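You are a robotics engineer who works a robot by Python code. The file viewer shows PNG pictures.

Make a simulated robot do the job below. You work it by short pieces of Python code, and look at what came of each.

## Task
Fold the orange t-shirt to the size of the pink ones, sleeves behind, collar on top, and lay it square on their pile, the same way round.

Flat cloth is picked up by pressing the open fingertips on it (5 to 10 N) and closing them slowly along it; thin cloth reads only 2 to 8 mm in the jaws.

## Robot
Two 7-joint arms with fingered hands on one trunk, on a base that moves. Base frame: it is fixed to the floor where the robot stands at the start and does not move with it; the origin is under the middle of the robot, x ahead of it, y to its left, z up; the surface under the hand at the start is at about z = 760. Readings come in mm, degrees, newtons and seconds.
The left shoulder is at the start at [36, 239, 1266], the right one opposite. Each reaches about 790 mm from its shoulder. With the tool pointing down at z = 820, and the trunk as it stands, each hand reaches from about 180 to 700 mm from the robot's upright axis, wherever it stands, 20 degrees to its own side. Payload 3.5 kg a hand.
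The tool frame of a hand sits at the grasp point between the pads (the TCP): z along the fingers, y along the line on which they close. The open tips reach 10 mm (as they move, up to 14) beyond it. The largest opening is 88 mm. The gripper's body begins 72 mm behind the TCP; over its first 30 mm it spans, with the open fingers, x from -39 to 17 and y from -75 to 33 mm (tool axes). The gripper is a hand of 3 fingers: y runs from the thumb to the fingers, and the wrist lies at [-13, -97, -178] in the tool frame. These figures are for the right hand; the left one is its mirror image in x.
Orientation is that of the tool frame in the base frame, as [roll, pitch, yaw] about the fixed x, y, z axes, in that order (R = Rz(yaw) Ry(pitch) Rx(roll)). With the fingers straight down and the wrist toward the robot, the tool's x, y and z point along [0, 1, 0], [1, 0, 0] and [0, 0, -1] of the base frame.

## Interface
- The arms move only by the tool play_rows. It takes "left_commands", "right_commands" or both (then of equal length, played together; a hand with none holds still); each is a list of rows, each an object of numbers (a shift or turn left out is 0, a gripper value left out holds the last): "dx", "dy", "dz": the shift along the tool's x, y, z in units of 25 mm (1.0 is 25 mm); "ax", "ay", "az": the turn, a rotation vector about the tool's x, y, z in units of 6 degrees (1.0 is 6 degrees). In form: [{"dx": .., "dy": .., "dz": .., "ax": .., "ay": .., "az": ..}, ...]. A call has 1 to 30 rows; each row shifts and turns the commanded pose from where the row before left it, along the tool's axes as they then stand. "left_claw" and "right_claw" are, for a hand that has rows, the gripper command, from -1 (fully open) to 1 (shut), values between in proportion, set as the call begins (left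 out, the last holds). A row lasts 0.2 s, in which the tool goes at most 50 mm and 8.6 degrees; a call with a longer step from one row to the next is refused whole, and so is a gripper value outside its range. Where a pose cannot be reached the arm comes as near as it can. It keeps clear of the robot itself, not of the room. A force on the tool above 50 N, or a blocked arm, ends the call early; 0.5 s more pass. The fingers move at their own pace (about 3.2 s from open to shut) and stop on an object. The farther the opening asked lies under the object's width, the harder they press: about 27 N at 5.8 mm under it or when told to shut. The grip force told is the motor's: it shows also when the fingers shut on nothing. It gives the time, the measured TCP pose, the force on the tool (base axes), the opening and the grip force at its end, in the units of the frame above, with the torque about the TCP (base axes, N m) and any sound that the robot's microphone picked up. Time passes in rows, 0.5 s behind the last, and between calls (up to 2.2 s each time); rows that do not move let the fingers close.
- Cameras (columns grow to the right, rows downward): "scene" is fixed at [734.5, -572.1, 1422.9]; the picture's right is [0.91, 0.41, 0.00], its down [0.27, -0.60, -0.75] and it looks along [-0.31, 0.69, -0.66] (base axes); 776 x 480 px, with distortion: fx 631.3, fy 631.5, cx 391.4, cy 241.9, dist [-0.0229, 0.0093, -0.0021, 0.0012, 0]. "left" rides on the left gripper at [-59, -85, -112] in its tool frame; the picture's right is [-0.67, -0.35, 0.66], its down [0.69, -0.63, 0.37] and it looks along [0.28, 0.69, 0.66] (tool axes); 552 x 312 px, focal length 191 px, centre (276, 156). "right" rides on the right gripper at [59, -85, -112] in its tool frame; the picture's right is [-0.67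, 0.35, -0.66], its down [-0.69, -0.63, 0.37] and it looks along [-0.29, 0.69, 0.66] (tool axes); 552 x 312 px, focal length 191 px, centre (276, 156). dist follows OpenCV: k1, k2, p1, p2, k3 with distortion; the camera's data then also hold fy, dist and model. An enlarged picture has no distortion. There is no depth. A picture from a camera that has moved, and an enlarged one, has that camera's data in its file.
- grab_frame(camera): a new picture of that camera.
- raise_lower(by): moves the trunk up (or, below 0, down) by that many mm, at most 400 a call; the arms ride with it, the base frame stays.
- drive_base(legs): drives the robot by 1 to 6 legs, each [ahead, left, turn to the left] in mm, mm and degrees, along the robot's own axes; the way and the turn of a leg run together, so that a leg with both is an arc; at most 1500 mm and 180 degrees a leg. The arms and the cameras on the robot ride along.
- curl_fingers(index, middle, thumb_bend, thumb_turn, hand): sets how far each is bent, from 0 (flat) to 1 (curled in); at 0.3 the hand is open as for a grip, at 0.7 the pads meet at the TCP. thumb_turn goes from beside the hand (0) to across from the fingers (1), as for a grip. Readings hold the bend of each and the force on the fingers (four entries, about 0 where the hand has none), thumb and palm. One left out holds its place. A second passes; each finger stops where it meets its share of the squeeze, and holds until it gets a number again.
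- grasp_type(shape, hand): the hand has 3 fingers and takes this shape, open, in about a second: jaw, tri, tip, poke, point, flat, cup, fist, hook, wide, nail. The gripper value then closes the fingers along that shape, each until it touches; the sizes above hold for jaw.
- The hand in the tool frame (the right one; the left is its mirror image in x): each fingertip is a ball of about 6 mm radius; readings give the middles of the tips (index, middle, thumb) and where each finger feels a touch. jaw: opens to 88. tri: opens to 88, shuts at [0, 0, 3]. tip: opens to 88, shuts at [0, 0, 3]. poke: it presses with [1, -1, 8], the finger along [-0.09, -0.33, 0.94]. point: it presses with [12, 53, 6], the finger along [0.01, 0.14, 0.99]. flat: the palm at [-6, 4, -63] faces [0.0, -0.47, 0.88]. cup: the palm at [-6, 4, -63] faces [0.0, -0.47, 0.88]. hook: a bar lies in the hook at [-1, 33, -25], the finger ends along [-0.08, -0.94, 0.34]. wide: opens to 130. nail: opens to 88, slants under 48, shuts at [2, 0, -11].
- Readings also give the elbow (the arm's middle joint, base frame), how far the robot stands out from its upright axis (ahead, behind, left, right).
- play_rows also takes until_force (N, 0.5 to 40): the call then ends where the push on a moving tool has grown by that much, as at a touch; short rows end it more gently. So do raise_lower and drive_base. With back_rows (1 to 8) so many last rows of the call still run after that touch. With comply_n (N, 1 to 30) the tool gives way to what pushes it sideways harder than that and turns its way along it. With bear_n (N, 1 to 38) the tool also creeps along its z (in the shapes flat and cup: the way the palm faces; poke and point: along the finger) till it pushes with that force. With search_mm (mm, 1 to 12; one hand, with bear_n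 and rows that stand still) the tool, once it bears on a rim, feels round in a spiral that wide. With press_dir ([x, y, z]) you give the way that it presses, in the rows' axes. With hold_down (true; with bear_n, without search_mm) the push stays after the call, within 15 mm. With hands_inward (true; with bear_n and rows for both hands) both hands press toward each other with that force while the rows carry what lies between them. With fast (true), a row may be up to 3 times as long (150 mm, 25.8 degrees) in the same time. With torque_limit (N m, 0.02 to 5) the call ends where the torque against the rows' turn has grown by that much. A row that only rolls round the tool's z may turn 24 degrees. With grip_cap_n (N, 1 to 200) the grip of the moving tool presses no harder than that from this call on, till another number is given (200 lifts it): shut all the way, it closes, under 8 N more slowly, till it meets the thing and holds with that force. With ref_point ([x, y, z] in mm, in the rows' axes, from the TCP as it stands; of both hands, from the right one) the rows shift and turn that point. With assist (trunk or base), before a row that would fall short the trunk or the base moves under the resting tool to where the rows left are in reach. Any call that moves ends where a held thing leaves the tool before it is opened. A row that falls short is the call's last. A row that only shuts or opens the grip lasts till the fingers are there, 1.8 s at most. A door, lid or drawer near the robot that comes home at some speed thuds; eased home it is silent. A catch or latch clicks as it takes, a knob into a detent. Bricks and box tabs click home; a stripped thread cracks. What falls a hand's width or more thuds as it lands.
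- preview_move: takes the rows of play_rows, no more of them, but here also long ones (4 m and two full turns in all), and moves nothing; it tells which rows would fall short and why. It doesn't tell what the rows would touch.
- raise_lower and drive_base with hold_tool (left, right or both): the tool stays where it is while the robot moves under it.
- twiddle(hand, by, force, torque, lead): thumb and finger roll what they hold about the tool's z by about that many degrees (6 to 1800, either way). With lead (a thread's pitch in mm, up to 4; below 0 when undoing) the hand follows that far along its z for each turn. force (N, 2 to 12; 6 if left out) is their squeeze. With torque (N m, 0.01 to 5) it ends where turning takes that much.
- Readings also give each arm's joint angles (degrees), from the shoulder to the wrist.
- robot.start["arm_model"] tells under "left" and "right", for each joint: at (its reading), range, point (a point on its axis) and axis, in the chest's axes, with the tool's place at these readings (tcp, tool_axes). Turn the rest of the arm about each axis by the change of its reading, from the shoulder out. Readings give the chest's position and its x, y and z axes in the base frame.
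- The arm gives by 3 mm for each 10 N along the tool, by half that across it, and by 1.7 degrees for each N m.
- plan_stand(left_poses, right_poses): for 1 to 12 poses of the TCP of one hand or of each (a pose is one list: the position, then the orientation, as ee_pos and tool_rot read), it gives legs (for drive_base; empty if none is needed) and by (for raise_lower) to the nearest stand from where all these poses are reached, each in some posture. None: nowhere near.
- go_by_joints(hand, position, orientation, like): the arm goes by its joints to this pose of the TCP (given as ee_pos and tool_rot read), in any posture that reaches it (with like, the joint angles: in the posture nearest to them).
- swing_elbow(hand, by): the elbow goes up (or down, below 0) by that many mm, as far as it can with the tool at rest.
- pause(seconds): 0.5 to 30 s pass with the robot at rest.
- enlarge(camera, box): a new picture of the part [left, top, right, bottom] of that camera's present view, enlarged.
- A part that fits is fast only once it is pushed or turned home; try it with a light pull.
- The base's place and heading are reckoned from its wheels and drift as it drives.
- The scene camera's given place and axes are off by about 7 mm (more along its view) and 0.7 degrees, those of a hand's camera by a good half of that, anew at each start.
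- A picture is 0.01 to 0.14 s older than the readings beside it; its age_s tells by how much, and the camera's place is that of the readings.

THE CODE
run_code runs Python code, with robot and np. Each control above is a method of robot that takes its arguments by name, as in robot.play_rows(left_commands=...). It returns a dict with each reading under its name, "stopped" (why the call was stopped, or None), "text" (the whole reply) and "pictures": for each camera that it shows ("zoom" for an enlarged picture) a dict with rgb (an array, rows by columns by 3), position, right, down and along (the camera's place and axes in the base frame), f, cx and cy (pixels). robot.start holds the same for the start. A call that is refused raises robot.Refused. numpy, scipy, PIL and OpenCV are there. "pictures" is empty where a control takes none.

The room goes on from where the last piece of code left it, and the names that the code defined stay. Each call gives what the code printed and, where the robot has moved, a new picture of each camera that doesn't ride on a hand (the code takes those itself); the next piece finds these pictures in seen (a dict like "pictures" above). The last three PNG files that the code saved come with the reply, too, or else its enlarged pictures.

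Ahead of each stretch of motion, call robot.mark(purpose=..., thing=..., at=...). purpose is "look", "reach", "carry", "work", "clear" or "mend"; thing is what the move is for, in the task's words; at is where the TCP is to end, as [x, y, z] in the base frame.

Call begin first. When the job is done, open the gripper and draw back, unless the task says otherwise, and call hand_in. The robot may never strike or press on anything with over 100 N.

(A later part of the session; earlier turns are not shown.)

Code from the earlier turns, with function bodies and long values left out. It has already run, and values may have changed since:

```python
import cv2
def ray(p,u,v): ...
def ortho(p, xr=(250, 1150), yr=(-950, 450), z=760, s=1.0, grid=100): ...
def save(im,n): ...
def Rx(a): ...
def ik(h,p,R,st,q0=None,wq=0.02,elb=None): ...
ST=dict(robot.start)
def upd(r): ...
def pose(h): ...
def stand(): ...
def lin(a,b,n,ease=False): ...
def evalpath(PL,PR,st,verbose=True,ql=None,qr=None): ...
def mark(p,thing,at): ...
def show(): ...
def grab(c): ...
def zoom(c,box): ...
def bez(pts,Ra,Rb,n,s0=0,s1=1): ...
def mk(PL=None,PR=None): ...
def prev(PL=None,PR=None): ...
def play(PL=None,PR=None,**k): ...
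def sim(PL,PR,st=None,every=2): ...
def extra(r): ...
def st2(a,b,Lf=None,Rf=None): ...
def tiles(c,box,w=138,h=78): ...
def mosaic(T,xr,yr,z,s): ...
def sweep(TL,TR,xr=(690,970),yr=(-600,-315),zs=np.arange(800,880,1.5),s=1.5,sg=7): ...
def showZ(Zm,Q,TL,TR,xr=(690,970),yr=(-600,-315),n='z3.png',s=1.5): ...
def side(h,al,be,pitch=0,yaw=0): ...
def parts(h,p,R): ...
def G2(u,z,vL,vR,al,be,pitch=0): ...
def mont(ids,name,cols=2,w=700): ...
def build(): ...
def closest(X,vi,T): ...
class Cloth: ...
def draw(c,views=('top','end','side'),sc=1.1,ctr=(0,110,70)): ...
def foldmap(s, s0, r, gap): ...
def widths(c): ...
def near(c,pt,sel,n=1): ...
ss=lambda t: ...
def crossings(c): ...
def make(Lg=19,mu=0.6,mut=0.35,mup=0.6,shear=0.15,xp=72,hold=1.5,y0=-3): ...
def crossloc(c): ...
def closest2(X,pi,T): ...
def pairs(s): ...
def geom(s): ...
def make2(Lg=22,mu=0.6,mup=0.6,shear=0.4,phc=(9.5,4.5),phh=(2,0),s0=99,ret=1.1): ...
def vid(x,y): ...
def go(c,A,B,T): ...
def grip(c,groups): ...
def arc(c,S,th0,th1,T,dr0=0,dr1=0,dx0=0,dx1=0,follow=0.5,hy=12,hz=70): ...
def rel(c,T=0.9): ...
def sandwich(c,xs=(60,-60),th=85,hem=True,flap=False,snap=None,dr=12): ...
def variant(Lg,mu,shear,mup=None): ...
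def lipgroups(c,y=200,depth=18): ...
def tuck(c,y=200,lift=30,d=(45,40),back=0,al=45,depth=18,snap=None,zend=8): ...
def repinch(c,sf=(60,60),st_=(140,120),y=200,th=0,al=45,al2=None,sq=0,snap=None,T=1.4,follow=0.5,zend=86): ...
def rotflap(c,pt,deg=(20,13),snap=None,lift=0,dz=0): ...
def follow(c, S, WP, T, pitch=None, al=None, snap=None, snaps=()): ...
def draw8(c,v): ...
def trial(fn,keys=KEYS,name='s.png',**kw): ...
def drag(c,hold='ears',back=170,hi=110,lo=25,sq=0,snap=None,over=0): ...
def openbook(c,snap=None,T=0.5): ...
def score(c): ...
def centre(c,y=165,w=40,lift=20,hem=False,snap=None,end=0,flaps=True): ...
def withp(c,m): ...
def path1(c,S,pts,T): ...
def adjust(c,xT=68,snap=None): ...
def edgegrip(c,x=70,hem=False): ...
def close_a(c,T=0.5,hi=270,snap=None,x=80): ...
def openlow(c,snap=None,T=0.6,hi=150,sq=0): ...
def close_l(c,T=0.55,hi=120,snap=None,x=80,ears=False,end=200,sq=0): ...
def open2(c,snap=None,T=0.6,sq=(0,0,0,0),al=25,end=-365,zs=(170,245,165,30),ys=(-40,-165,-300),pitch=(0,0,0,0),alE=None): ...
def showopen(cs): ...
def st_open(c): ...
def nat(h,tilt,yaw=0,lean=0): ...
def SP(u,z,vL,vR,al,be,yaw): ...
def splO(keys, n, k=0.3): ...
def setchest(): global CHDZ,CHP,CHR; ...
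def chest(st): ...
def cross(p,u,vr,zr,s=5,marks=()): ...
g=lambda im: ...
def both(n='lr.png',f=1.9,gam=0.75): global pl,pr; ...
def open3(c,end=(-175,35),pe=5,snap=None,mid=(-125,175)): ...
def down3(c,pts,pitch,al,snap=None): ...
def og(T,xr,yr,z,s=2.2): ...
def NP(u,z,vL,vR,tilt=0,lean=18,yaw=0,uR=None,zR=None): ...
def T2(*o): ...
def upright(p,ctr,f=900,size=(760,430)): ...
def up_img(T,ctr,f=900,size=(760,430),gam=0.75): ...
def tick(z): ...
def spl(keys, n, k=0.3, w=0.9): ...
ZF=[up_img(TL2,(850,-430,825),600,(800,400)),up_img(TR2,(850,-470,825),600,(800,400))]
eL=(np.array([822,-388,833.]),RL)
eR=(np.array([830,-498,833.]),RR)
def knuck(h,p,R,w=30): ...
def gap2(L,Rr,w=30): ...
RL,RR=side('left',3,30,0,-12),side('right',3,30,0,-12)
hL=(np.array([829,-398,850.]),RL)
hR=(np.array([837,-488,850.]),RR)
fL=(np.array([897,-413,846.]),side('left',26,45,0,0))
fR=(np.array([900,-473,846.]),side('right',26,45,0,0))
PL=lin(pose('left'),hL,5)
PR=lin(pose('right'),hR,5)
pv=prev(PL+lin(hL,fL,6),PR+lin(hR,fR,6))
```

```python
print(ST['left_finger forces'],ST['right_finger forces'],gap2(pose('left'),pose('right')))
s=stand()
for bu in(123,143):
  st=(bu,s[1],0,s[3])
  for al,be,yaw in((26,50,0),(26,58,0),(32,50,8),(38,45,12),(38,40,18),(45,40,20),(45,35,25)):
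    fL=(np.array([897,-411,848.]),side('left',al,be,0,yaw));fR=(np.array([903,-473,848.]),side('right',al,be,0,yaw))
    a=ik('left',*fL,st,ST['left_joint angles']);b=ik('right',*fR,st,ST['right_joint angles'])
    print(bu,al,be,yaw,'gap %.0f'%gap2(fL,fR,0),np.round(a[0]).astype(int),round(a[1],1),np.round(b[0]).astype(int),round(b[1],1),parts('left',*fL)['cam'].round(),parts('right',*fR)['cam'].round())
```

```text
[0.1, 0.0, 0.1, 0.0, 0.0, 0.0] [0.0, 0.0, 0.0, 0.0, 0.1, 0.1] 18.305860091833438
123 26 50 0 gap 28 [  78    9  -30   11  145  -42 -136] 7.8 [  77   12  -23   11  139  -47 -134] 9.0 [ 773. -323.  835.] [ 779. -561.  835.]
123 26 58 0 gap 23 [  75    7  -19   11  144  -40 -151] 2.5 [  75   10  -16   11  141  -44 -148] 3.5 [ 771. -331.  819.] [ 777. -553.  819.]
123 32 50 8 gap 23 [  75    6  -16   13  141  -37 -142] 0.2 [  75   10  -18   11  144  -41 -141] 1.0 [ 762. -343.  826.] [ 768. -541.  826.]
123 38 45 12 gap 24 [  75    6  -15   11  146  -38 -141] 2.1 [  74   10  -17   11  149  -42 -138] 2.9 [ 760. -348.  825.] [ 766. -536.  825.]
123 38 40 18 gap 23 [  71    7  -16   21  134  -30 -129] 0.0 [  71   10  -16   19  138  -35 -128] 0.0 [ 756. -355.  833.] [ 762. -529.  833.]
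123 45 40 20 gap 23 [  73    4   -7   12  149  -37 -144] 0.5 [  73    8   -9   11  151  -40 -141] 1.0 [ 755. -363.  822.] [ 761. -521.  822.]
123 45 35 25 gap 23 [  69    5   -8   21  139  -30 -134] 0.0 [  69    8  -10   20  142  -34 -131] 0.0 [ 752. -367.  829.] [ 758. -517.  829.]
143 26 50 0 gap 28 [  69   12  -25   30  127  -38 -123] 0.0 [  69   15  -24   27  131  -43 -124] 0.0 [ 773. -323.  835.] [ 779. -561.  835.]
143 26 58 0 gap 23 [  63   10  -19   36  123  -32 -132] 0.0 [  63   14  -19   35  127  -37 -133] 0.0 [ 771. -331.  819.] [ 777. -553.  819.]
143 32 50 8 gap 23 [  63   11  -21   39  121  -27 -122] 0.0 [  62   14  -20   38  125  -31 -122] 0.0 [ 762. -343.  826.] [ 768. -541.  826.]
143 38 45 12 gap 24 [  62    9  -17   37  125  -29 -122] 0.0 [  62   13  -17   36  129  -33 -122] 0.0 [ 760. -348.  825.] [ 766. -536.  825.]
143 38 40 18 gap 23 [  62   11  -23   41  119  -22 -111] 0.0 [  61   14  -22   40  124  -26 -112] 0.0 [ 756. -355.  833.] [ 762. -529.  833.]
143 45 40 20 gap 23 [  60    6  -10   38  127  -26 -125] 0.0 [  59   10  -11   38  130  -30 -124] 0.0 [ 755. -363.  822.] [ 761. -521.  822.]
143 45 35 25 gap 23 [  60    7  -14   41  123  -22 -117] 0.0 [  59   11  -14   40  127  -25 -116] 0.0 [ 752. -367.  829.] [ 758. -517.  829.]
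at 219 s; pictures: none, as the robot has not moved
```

```python
RL,RR=side('left',6,31,0,-9),side('right',6,31,0,-9)
gL=(np.array([824,-399,834.]),RL);gR=(np.array([832,-487,834.]),RR); print(gap2(gL,gR))
PL=lin(pose('left'),gL,3,True)+[gL]*2;PR=lin(pose('right'),gR,3,True)+[gR]*2
pv=prev(PL,PR); assert 'every row' in pv['text']
mark('mend','orange t-shirt',gL[0]); r=play(PL,PR); show(); print(r.get('left_mean force'),r.get('right_mean force'),ST['left_finger forces'],ST['right_finger forces']); both()
```

```text
23.585644358178456
{'left_commands': (np.float64(6.4), np.float64(2.0)), 'right_commands': (np.float64(6.5), np.float64(2.0))}
every row is in reach
left joints allow a turn about the tool's z of: [10.0, -30.0]
right joints allow a turn about the tool's z of: [40.0, -10.0]
stops so far: 1
t 220.6 stopped None stand [ 123.1 -423.8    0.1 -141. ]
left [ 822.7 -399.2  836.3] z [ 50. -17. -85.] y [-15. -98.  10.] F [-1.5, 1.6, 3.0] w 29.2 g 0.1 q [ 76.  22. -49.  40. 117. -58. -83.] elb [ 491.5 -167.3 1023. ]
right [ 830.5 -486.4  836. ] z [ 49.  17. -85.] y [-16.  98.  10.] F [0.7, -0.9, 5.0] w 30.8 g 0.1 q [ 76.  24. -46.  36. 121. -62. -87.] elb [ 491.8 -691.9 1026. ]
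[-1.33, 1.32, 2.28] [0.66, -1.27, 4.76] [0.0, 0.1, 0.1, 0.0, 0.0, 0.0] [0.0, 0.1, 0.1, 0.1, 0.0, 0.0]
at 221 s; pictures: scene, lr.png
```

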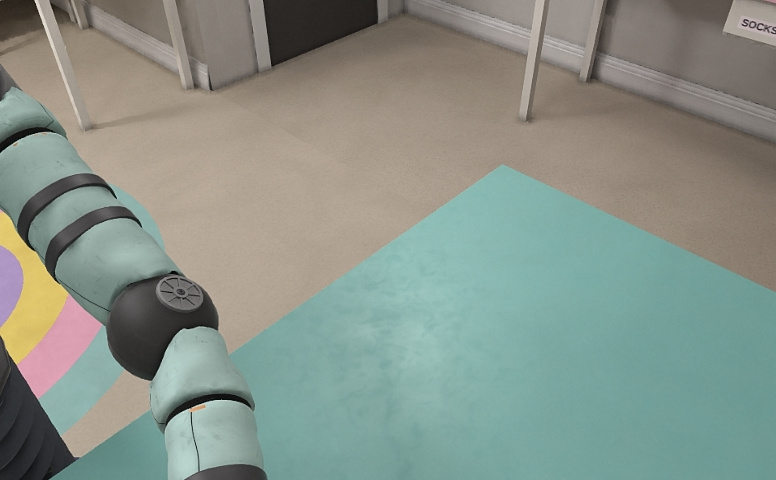

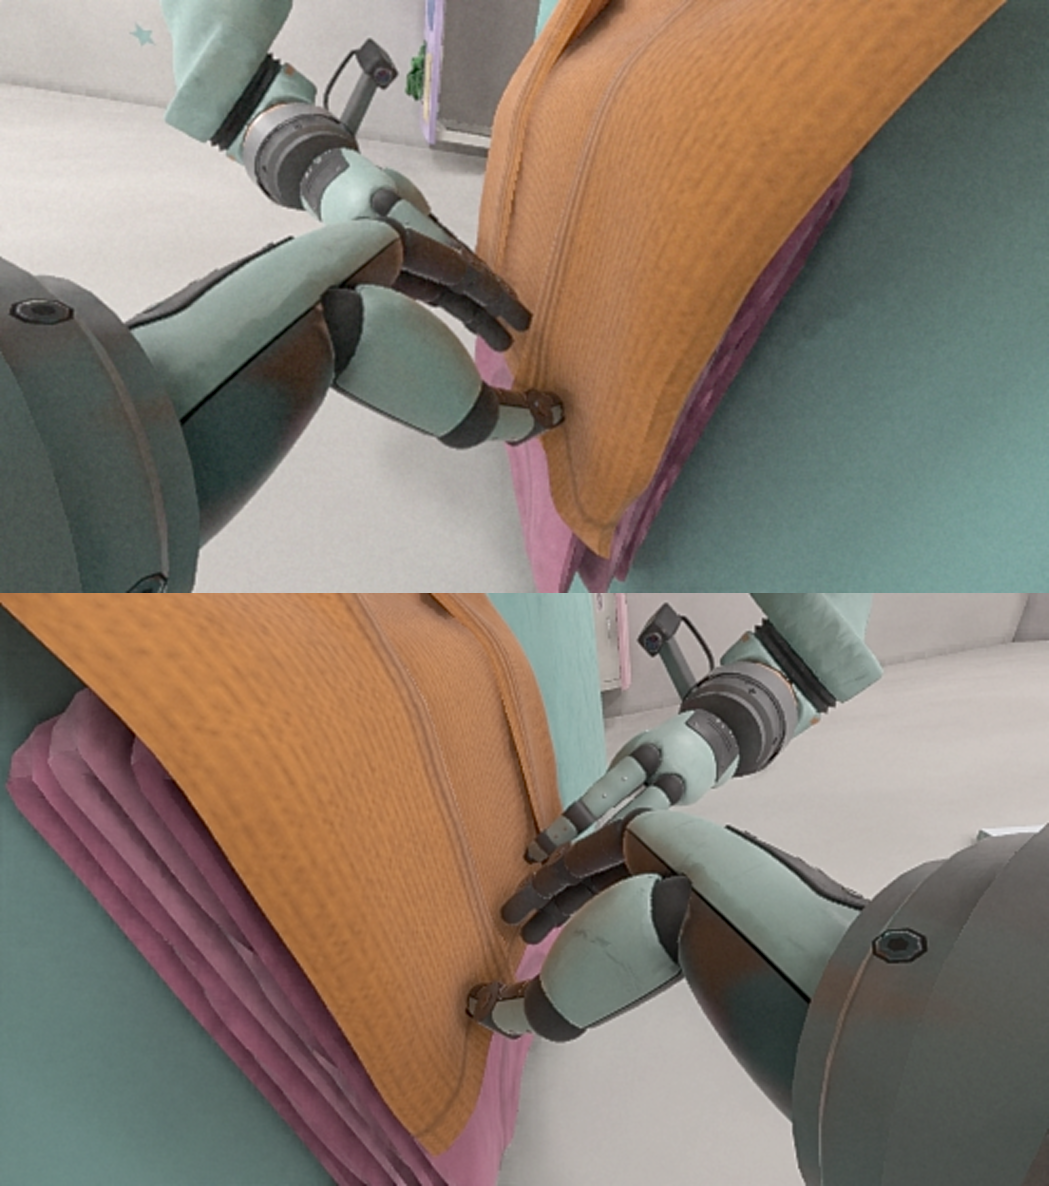

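```python
import inspect
show()
```

```text
t 220.6 stopped None stand [ 123.1 -423.8    0.1 -141. ]
left [ 822.7 -399.2  836.3] z [ 50. -17. -85.] y [-15. -98.  10.] F [-1.5, 1.6, 3.0] w 29.2 g 0.1 q [ 76.  22. -49.  40. 117. -58. -83.] elb [ 491.5 -167.3 1023. ]
right [ 830.5 -486.4  836. ] z [ 49.  17. -85.] y [-16.  98.  10.] F [0.7, -0.9, 5.0] w 30.8 g 0.1 q [ 76.  24. -46.  36. 121. -62. -87.] elb [ 491.8 -691.9 1026. ]
at 221 s; pictures: none, as the robot has not moved
```

```python
both()
ps=grab('scene'); z=zoom('scene',[150,60,600,340])
save(z['rgb'],'z.png')
print(z['rgb'].shape)
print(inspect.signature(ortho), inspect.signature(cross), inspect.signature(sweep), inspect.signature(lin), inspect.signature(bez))
print(robot.start.keys())
```

```text
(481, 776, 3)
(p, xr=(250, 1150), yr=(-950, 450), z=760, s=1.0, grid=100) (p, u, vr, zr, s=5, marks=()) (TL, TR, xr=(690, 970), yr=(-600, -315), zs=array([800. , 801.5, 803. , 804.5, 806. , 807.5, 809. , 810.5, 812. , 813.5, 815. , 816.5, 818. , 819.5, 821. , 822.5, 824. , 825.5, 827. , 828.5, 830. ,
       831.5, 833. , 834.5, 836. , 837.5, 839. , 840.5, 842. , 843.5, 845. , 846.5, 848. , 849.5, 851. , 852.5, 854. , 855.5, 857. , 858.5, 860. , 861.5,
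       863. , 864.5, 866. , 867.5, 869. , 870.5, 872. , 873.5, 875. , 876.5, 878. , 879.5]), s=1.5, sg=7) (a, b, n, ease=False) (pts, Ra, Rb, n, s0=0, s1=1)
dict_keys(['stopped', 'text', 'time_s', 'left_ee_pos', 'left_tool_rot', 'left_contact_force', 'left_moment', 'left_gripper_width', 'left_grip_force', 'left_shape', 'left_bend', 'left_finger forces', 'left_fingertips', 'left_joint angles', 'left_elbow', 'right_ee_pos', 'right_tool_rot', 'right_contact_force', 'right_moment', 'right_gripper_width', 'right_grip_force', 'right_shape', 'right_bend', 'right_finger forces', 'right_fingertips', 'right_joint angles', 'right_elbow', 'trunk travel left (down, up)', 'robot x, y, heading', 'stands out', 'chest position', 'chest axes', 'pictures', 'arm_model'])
at 221 s; pictures: lr.png, z.png
```

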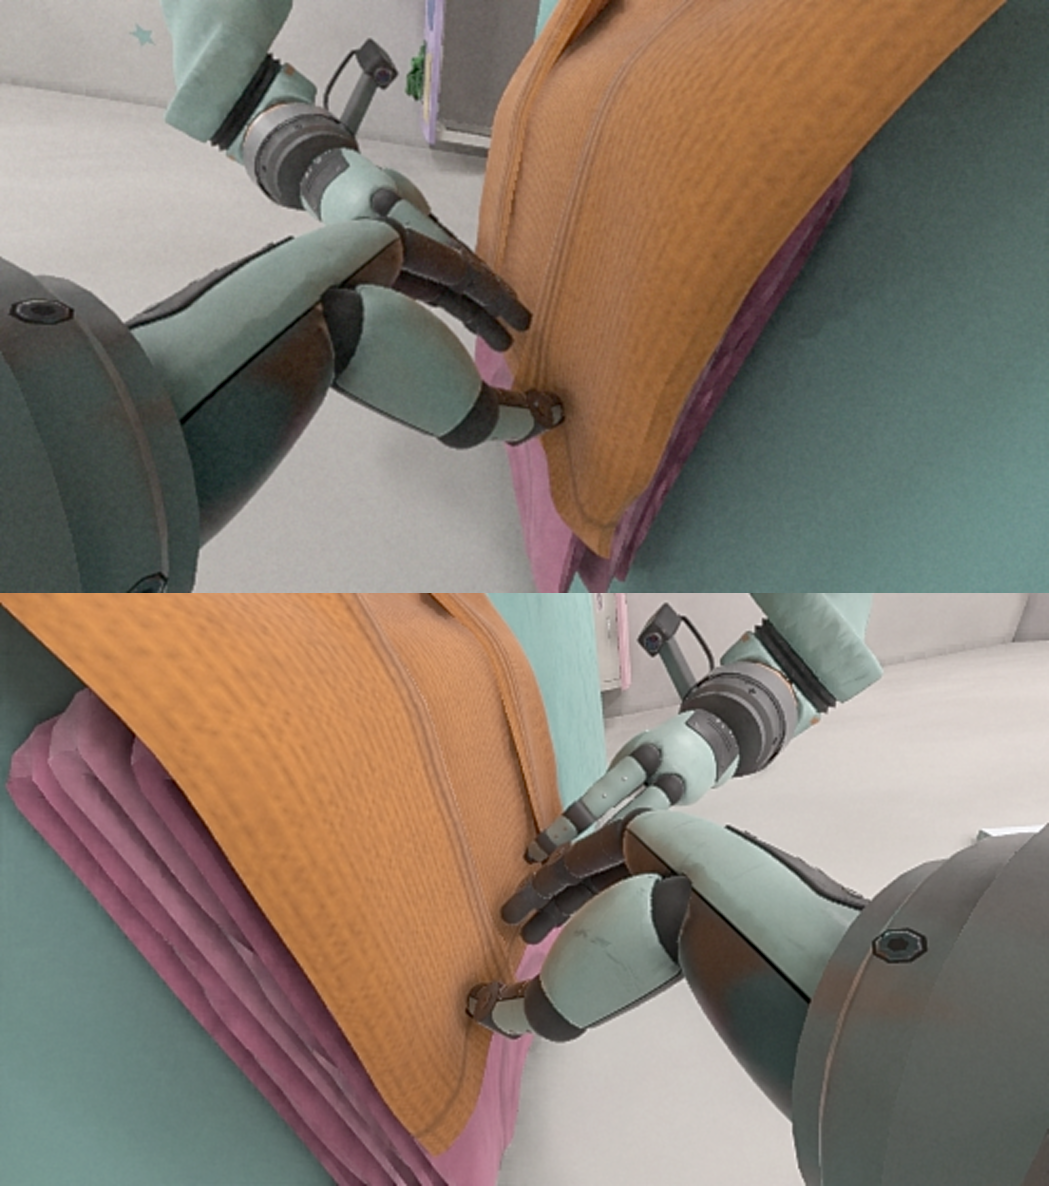

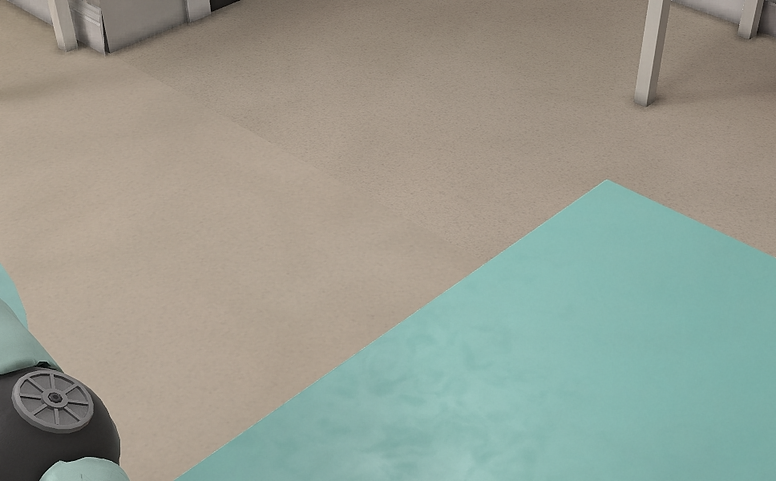

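```python
save(ps['rgb'],'s.png')
for k in ['left_fingertips','right_fingertips','left_finger forces','right_finger forces']: print(k,ST[k])
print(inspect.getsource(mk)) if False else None
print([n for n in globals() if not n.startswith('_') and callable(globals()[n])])
```

```text
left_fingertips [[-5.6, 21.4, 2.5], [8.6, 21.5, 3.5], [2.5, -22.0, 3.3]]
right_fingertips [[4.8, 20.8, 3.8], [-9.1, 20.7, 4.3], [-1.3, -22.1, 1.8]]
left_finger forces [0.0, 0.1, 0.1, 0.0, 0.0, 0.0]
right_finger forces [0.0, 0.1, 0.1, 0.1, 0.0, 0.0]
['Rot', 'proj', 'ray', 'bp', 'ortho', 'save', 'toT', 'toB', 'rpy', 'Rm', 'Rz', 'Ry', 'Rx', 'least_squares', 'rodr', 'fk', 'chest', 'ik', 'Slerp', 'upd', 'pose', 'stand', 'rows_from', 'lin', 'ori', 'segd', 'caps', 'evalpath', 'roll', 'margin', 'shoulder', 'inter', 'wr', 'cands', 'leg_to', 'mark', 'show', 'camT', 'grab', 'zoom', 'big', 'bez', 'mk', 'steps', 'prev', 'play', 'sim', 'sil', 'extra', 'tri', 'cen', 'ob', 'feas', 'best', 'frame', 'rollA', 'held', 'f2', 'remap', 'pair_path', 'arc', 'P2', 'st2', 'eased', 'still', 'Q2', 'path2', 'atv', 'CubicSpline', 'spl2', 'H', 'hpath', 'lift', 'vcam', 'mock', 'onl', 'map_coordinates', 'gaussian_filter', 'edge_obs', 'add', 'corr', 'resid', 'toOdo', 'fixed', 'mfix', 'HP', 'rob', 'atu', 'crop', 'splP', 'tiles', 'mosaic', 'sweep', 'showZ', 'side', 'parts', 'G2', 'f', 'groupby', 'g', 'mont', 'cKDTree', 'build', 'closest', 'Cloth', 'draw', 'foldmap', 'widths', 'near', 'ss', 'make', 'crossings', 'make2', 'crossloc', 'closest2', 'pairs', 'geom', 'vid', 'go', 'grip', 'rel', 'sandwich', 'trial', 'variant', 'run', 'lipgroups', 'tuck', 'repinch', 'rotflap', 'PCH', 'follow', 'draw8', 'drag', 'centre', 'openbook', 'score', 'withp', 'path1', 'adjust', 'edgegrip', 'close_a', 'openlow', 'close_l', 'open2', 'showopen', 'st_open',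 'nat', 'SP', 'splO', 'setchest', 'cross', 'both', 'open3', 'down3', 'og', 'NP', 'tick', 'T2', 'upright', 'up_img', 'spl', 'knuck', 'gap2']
at 221 s; pictures: s.png
```

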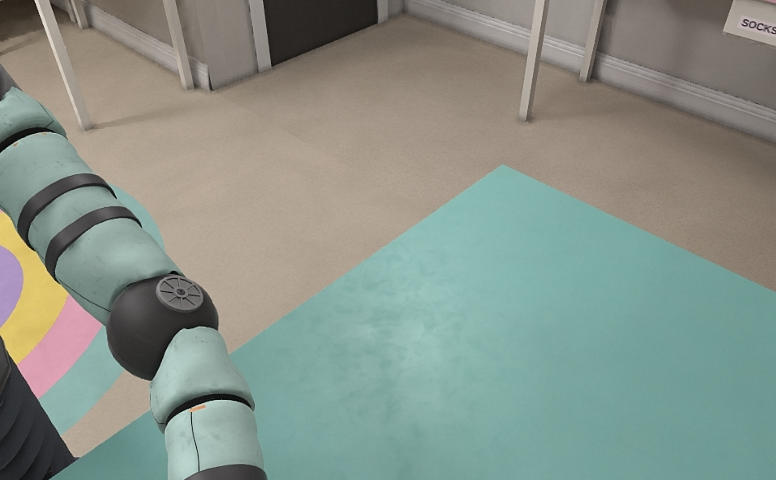

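```python
zl=zoom('left',[215,130,345,250]); zr=zoom('right',[210,125,340,245])
save(np.hstack([zl['rgb'],zr['rgb']]),'z.png'); print(zl['rgb'].shape)
for hh in('left','right'):
    p_,R_=pose(hh); print(hh,[(p_+R_@np.array(t)).round(1) for t in ST[hh+'_fingertips']])
```

```text
(312, 552, 3)
left [array([ 815.9, -420.2,  833.5]), array([ 828.6, -421.6,  840. ]), array([ 829.8, -378.3,  832.5])]
right [array([ 825. , -465.7,  832.5]), array([ 837.2, -464.5,  839.1]), array([ 836. , -507.6,  832.8])]
at 221 s; pictures: z.png
```

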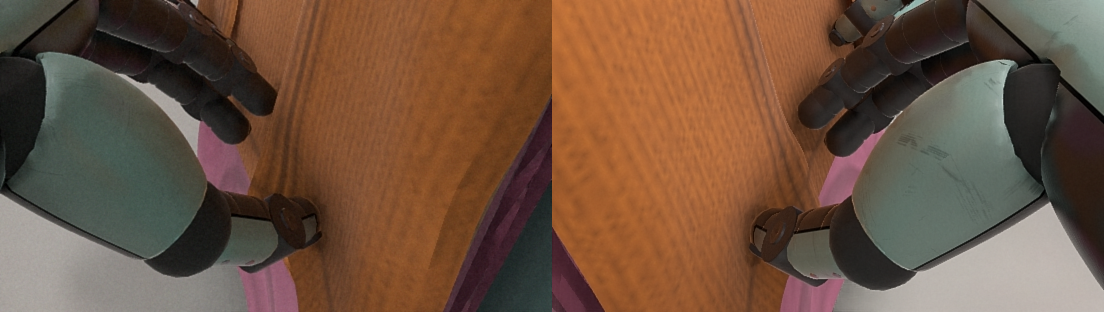

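```python
pL,RL=pose('left'); pR,RR=pose('right')
eL=pL+RL@[0,-14,0]; eR=pR+RR@[0,-14,0]
mark('mend','orange t-shirt',eL)
rows=[{'dy':-14/25/5.}]*5+[{}]*3
r=upd(robot.play_rows(left_commands=rows,right_commands=rows,left_claw=1,right_claw=1)); extra(r); show()
zl=zoom('left',[195,130,325,250]); zr=zoom('right',[230,125,360,245])
both(); save(np.hstack([zl['rgb'],zr['rgb']]),'z.png')
for k in ['left_fingertips','right_fingertips','left_finger forces','right_finger forces']: print(k,ST[k])
```

```text
left joints allow a turn about the tool's z of: [10.0, -30.0]
right joints allow a turn about the tool's z of: [40.0, -10.0]
stops so far: 1
t 222.7 stopped None stand [ 123.1 -423.8    0.  -141. ]
left [ 823.8 -387.3  835.4] z [ 50. -17. -85.] y [-15. -98.  11.] F [-2.6, -1.4, 1.9] w 0.0 g 27.1 q [ 75.  23. -48.  39. 118. -59. -84.] elb [ 490.7 -162.2 1022. ]
right [ 832.7 -501.5  835.3] z [ 49.  17. -85.] y [-16.  98.  11.] F [1.7, -0.6, 5.2] w 0.0 g 26.5 q [ 75.  25. -45.  35. 122. -64. -89.] elb [ 491.8 -695.1 1026. ]
left_fingertips [[-5.6, 1.0, 2.8], [10.0, -0.5, 3.7], [4.3, 1.1, 2.1]]
right_fingertips [[5.8, 6.2, 3.1], [-10.1, 1.1, 3.5], [-0.3, -6.0, 2.8]]
left_finger forces [0.0, 0.0, 0.0, 0.0, 0.0, 0.0]
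right_finger forces [0.0, 0.0, 0.1, 0.0, 0.0, 0.1]
at 223 s; pictures: scene, lr.png, z.png
```

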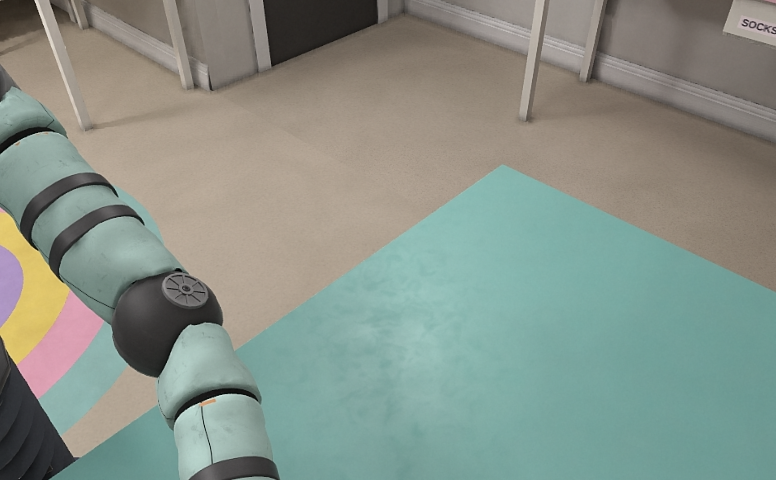

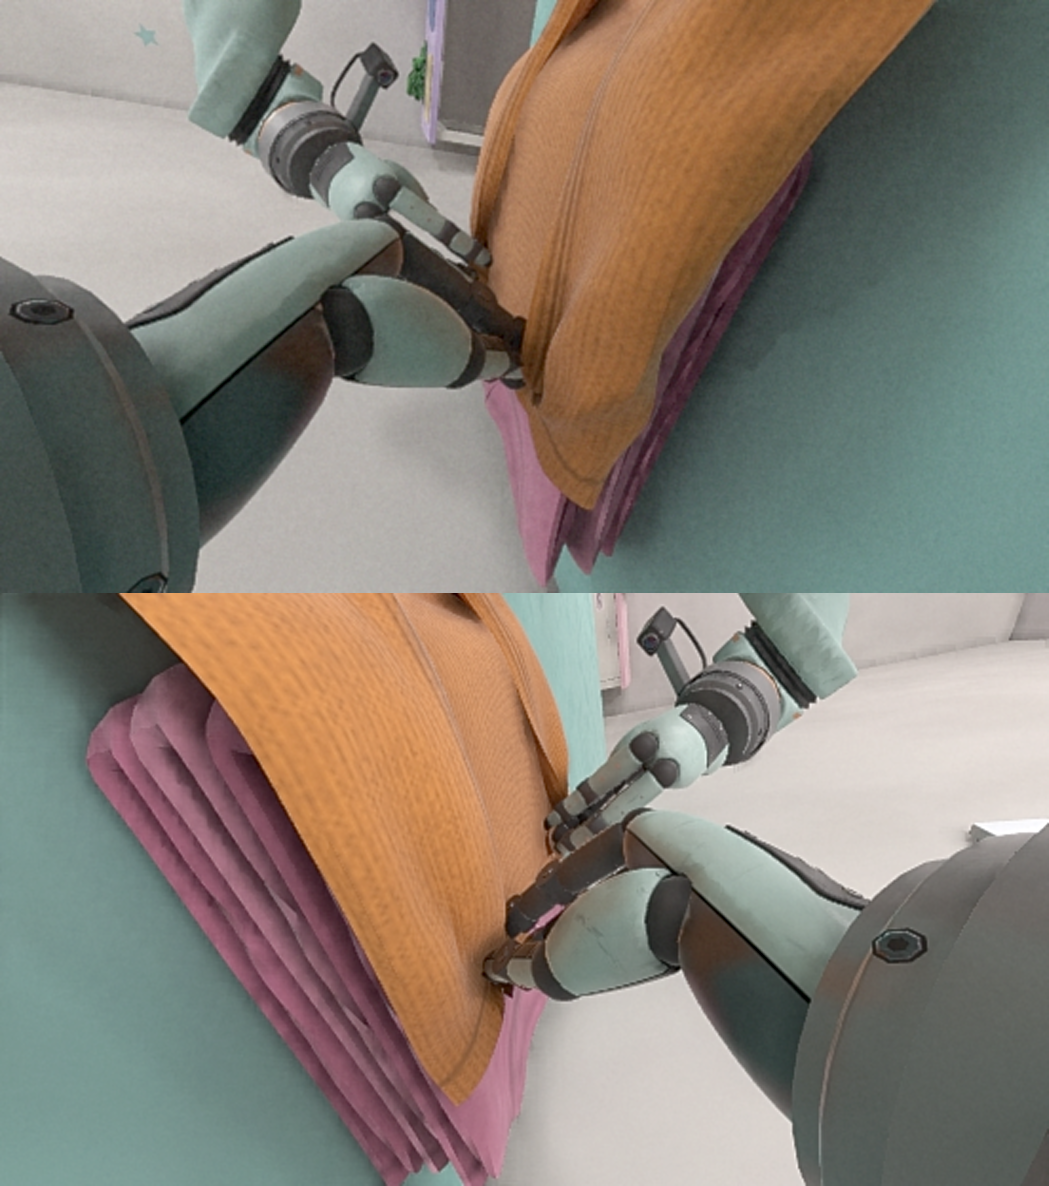

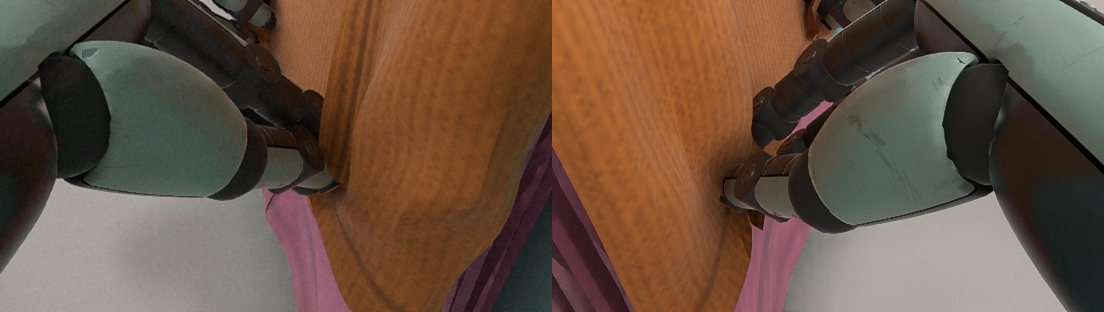

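```python
def gm(im,g_=0.7): return (255*(im/255.)**g_).astype(np.uint8)
z1=zoom('left',[230,150,322,202]); z2=zoom('right',[230,160,322,212]); z3=zoom('left',[215,105,307,157]); z4=zoom('right',[245,95,337,147])
save(cv2.resize(gm(np.vstack([np.hstack([z1['rgb'],z2['rgb']]),np.hstack([z4['rgb'],z3['rgb']])]),0.6),None,fx=1.3,fy=1.3,interpolation=cv2.INTER_CUBIC),'z.png')
```

```text
at 224 s; pictures: z.png
```

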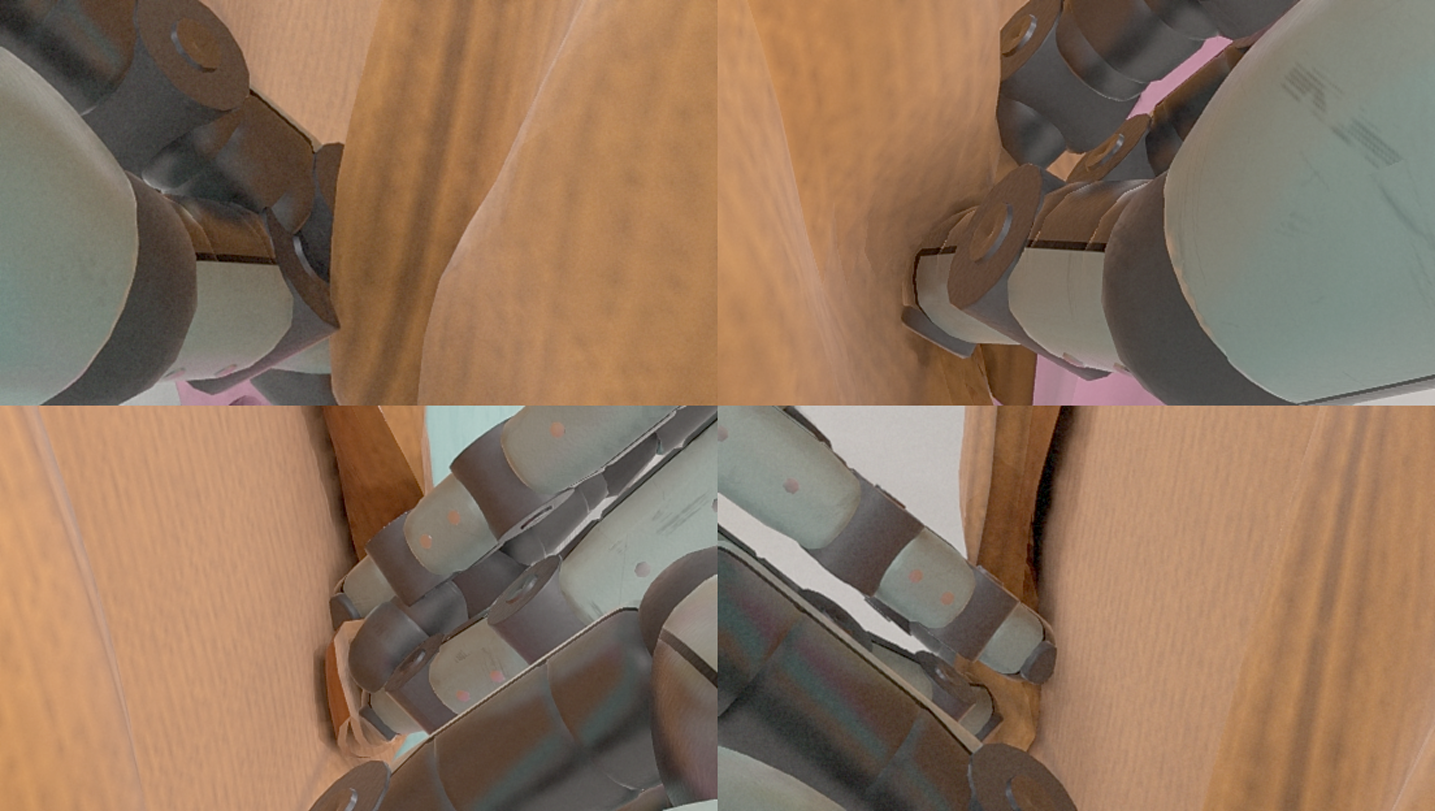

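```python
setchest()
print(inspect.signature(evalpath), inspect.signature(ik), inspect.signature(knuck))
pL,RL=pose('left'); pR,RR=pose('right')
for (al,be,yw,zz) in [(6,31,-9,836),(18,45,-6,855),(20,42,-6,858),(22,45,-3,858),(24,48,0,860),(16,45,-9,855),(14,45,-12,855),(12,45,-15,855)]:
    L=(np.array([898,-411,zz],float),side('left',al,be,0,yw)); R_=(np.array([906,-476,zz],float),side('right',al,be,0,yw))
    print(al,be,yw,zz,'gap',round(gap2(L,R_,0),1),{k:v.round(0) for k,v in parts('right',*R_).items()})
    for du in(0,20):
        st=list(stand()); st[0]+=du
        print('   ',du,end=' '); print(evalpath([L],[R_],st,True,ST['left_joint angles'],ST['right_joint angles']))
```

```text
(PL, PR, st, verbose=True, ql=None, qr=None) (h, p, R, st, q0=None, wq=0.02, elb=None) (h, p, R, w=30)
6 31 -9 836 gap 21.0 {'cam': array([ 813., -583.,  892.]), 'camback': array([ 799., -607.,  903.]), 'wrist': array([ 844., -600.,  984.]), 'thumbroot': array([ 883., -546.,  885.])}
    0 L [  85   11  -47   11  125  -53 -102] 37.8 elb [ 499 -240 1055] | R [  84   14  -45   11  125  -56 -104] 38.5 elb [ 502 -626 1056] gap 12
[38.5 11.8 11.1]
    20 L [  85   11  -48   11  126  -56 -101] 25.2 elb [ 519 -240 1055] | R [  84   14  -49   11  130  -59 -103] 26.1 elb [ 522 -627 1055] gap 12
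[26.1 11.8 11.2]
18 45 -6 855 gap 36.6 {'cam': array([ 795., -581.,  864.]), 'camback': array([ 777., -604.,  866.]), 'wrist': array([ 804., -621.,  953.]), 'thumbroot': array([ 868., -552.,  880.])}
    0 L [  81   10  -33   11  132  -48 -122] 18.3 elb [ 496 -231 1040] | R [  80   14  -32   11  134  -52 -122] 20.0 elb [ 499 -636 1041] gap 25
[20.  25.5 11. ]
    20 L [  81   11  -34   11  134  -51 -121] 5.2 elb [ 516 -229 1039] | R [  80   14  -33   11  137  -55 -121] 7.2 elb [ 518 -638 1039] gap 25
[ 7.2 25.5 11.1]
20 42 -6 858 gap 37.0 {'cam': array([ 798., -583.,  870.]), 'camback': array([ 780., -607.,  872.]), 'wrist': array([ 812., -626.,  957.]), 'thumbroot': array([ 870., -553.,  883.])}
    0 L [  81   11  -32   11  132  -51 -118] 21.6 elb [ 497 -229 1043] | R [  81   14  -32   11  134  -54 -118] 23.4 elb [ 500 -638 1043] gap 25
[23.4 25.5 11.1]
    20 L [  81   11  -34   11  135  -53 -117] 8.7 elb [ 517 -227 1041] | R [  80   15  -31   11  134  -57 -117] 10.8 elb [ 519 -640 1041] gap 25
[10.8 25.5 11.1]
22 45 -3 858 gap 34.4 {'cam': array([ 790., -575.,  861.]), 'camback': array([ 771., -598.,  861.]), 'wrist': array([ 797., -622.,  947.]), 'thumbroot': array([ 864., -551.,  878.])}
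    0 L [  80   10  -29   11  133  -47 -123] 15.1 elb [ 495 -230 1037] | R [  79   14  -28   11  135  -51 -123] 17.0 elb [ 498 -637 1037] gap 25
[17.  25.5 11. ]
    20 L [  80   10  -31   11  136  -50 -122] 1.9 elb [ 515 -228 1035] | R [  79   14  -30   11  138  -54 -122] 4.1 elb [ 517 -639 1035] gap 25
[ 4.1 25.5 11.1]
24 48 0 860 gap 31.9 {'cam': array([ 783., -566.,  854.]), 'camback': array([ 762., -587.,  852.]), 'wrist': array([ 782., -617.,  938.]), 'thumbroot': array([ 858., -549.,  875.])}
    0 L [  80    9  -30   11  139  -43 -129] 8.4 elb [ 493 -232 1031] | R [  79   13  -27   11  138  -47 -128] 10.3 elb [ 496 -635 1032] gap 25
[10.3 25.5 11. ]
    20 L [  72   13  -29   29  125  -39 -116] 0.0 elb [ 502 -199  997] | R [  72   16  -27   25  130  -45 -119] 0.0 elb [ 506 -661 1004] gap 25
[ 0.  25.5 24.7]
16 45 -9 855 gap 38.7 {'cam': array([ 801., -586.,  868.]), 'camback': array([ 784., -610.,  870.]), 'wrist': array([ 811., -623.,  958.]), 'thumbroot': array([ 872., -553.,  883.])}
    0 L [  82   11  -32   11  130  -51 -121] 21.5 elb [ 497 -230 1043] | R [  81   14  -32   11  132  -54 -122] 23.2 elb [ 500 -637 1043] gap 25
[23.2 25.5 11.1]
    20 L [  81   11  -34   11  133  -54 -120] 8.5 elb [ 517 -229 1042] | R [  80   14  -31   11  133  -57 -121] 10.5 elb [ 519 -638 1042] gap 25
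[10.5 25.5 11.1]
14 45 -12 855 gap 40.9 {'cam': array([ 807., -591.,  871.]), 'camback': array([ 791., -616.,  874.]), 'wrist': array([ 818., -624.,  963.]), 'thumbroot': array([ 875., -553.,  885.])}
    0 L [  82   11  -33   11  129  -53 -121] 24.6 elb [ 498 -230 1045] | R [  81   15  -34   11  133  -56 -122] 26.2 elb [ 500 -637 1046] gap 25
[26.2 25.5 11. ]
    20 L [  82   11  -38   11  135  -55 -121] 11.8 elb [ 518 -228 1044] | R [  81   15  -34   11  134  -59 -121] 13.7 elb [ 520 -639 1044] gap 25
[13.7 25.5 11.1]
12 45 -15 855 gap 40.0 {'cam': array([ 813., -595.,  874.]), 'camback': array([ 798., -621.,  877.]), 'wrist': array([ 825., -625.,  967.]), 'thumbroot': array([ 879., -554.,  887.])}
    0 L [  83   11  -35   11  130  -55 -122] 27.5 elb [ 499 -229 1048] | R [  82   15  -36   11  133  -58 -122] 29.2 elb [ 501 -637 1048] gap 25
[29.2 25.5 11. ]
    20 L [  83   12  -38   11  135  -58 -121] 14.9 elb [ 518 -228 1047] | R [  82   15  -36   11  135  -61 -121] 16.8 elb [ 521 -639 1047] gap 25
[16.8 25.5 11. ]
at 224 s; pictures: none, as the robot has not moved
```

```python
pL,RL=pose('left'); pR,RR=pose('right')
al,be,yw=20,47,-3
KL=[(pL,RL),(pL+[8,-3,12],side('left',10,36,0,-8)),(np.array([874,-410,855.]),side('left',al,be,0,yw))]
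KR=[(pR,RR),(pR+[8,3,12],side('right',10,36,0,-8)),(np.array([881,-478,855.]),side('right',al,be,0,yw))]
PL=spl(KL,10); PR=spl(KR,10)
print([round(gap2(l,r_,0)) for l,r_ in zip(PL,PR)], {k:v.round(0) for k,v in parts('right',*PR[-1]).items()})
pv=prev(PL,PR); sim(PL,PR)
```

```text
[72, 74, 75, 73, 68, 63, 57, 50, 44, 37] {'cam': array([ 764., -576.,  857.]), 'camback': array([ 744., -598.,  857.]), 'wrist': array([ 767., -620.,  945.]), 'thumbroot': array([ 837., -552.,  876.])}
{'left_commands': (np.float64(7.5), np.float64(2.6)), 'right_commands': (np.float64(7.4), np.float64(2.6))}
every row is in reach
L [ 74  23 -46  40 118 -56 -87] 0.0 elb [ 489 -159 1016] | R [ 74  25 -43  36 123 -61 -92] 0.0 elb [ 490 -700 1021] gap 62
L [ 72  23 -43  41 118 -51 -91] 0.0 elb [ 486 -157 1009] | R [ 72  25 -41  38 123 -57 -95] 0.0 elb [ 487 -703 1013] gap 59
L [ 71  21 -40  39 119 -47 -97] 0.0 elb [ 484 -164 1003] | R [  71   23  -38   36  123  -52 -101] 0.0 elb [ 485 -697 1007] gap 51
L [  72   18  -36   34  121  -44 -105] 0.0 elb [ 484 -181 1001] | R [  72   20  -34   31  125  -50 -108] 0.0 elb [ 486 -682 1006] gap 40
L [  74   13  -30   25  125  -44 -116] 0.0 elb [ 487 -204 1008] | R [  74   16  -28   21  129  -50 -118] 0.0 elb [ 491 -657 1015] gap 28
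at 224 s; pictures: scene
```

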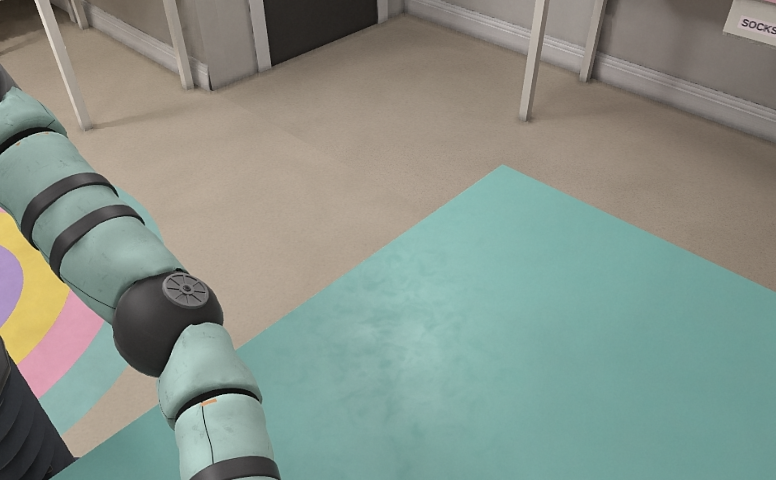

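```python
al,be,yw=18,47,-3
KL=[(pL,RL),(pL+[8,-3,12],side('left',10,36,0,-8)),(np.array([874,-410,856.]),side('left',al,be,0,yw))]
KR=[(pR,RR),(pR+[8,3,12],side('right',10,36,0,-8)),(np.array([881,-478,856.]),side('right',al,be,0,yw))]
PL=spl(KL,10); PR=spl(KR,10)
mark('mend','orange t-shirt',PL[-1][0])
play(PL[:5],PR[:5]); show(); both()
z3=zoom('left',[215,105,307,157]); z4=zoom('right',[245,95,337,147]); save(gm(np.hstack([z4['rgb'],z3['rgb']])),'z.png')
```

```text
left joints allow a turn about the tool's z of: [20.0, -30.0]
right joints allow a turn about the tool's z of: [40.0, -20.0]
stops so far: 1
t 225.6 stopped None stand [ 123.1 -423.8    0.1 -141. ]
left [ 844.2 -393.3  849.7] z [ 61. -23. -76.] y [-10. -97.  21.] F [-0.7, 0.9, -0.2] w 0.0 g 27.0 q [ 72.  23. -43.  42. 117. -49. -91.] elb [ 484.3 -156.  1007. ]
right [ 850.3 -493.8  849.9] z [ 61.  23. -76.] y [-11.  97.  21.] F [0.1, -1.9, 0.4] w 0.0 g 27.0 q [ 71.  26. -40.  41. 121. -54. -95.] elb [ 482.5 -707.9 1008. ]
at 226 s; pictures: scene, lr.png, z.png
```

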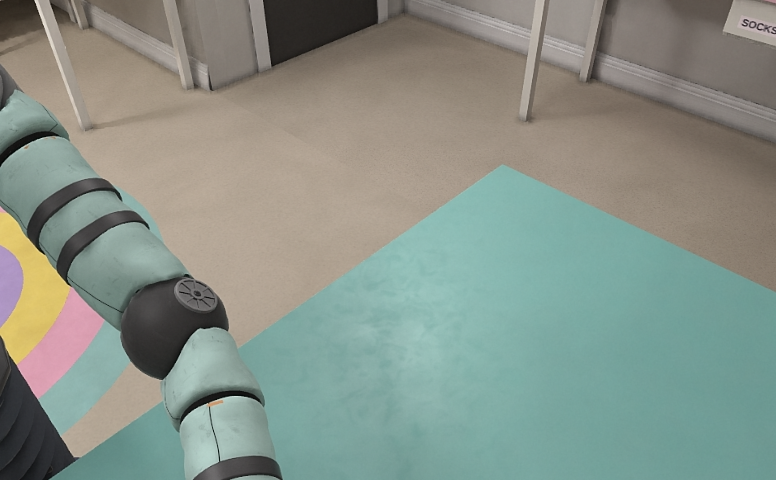

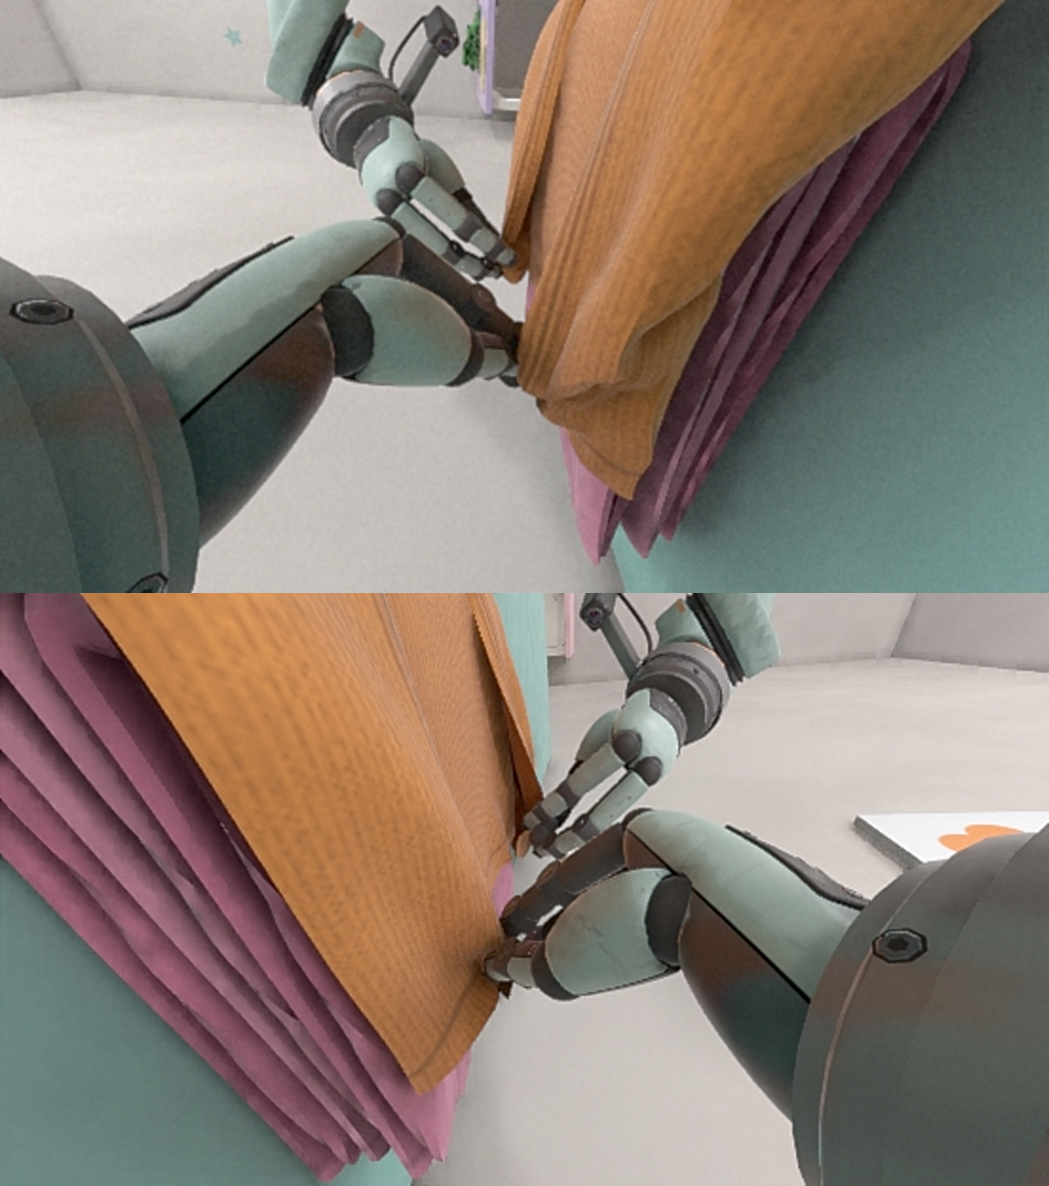

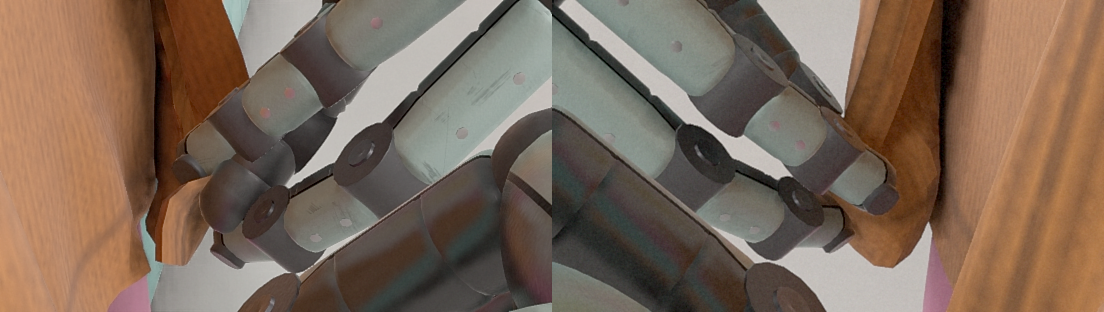

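```python
mark('mend','orange t-shirt',[896,-410,856])
play(PL[5:],PR[5:]); show()
r=upd(robot.drive_base(legs=[[21,0,0]])); extra(r); setchest(); show(); both()
```

```text
left joints allow a turn about the tool's z of: [10.0, -160.0]
right joints allow a turn about the tool's z of: [180.0, -10.0]
stops so far: 1
t 228.4 stopped None stand [ 123.1 -423.8    0.1 -141.1]
left [ 873.7 -409.2  856.3] z [ 72. -25. -65.] y [ -5. -95.  30.] F [-0.9, 1.2, -0.2] w 0.0 g 27.5 q [  72.   16.  -34.   33.  119.  -41. -108.] elb [ 483.  -188.3 1001. ]
right [ 880.6 -477.5  855.8] z [ 72.  25. -65.] y [-5. 95. 31.] F [-1.3, -3.1, 0.5] w 0.0 g 26.4 q [  72.   19.  -31.   31.  123.  -46. -111.] elb [ 484.8 -675.3 1003. ]
stops so far: 1
t 229.8 stopped None stand [ 146.4 -425.2   -0.1 -141. ]
left [ 895.7 -409.4  856. ] z [ 72. -25. -65.] y [ -5. -95.  31.] F [-0.9, 0.2, -0.8] w 0.0 g 27.2 q [  72.   16.  -34.   33.  119.  -41. -108.] elb [ 504.1 -188.2 1001. ]
right [ 902.6 -477.4  855.6] z [ 72.  25. -65.] y [-5. 95. 31.] F [0.7, -1.6, 1.8] w 0.0 g 27.2 q [  72.   19.  -31.   31.  123.  -46. -111.] elb [ 506.  -675.3 1003. ]
at 230 s; pictures: scene, lr.png
```

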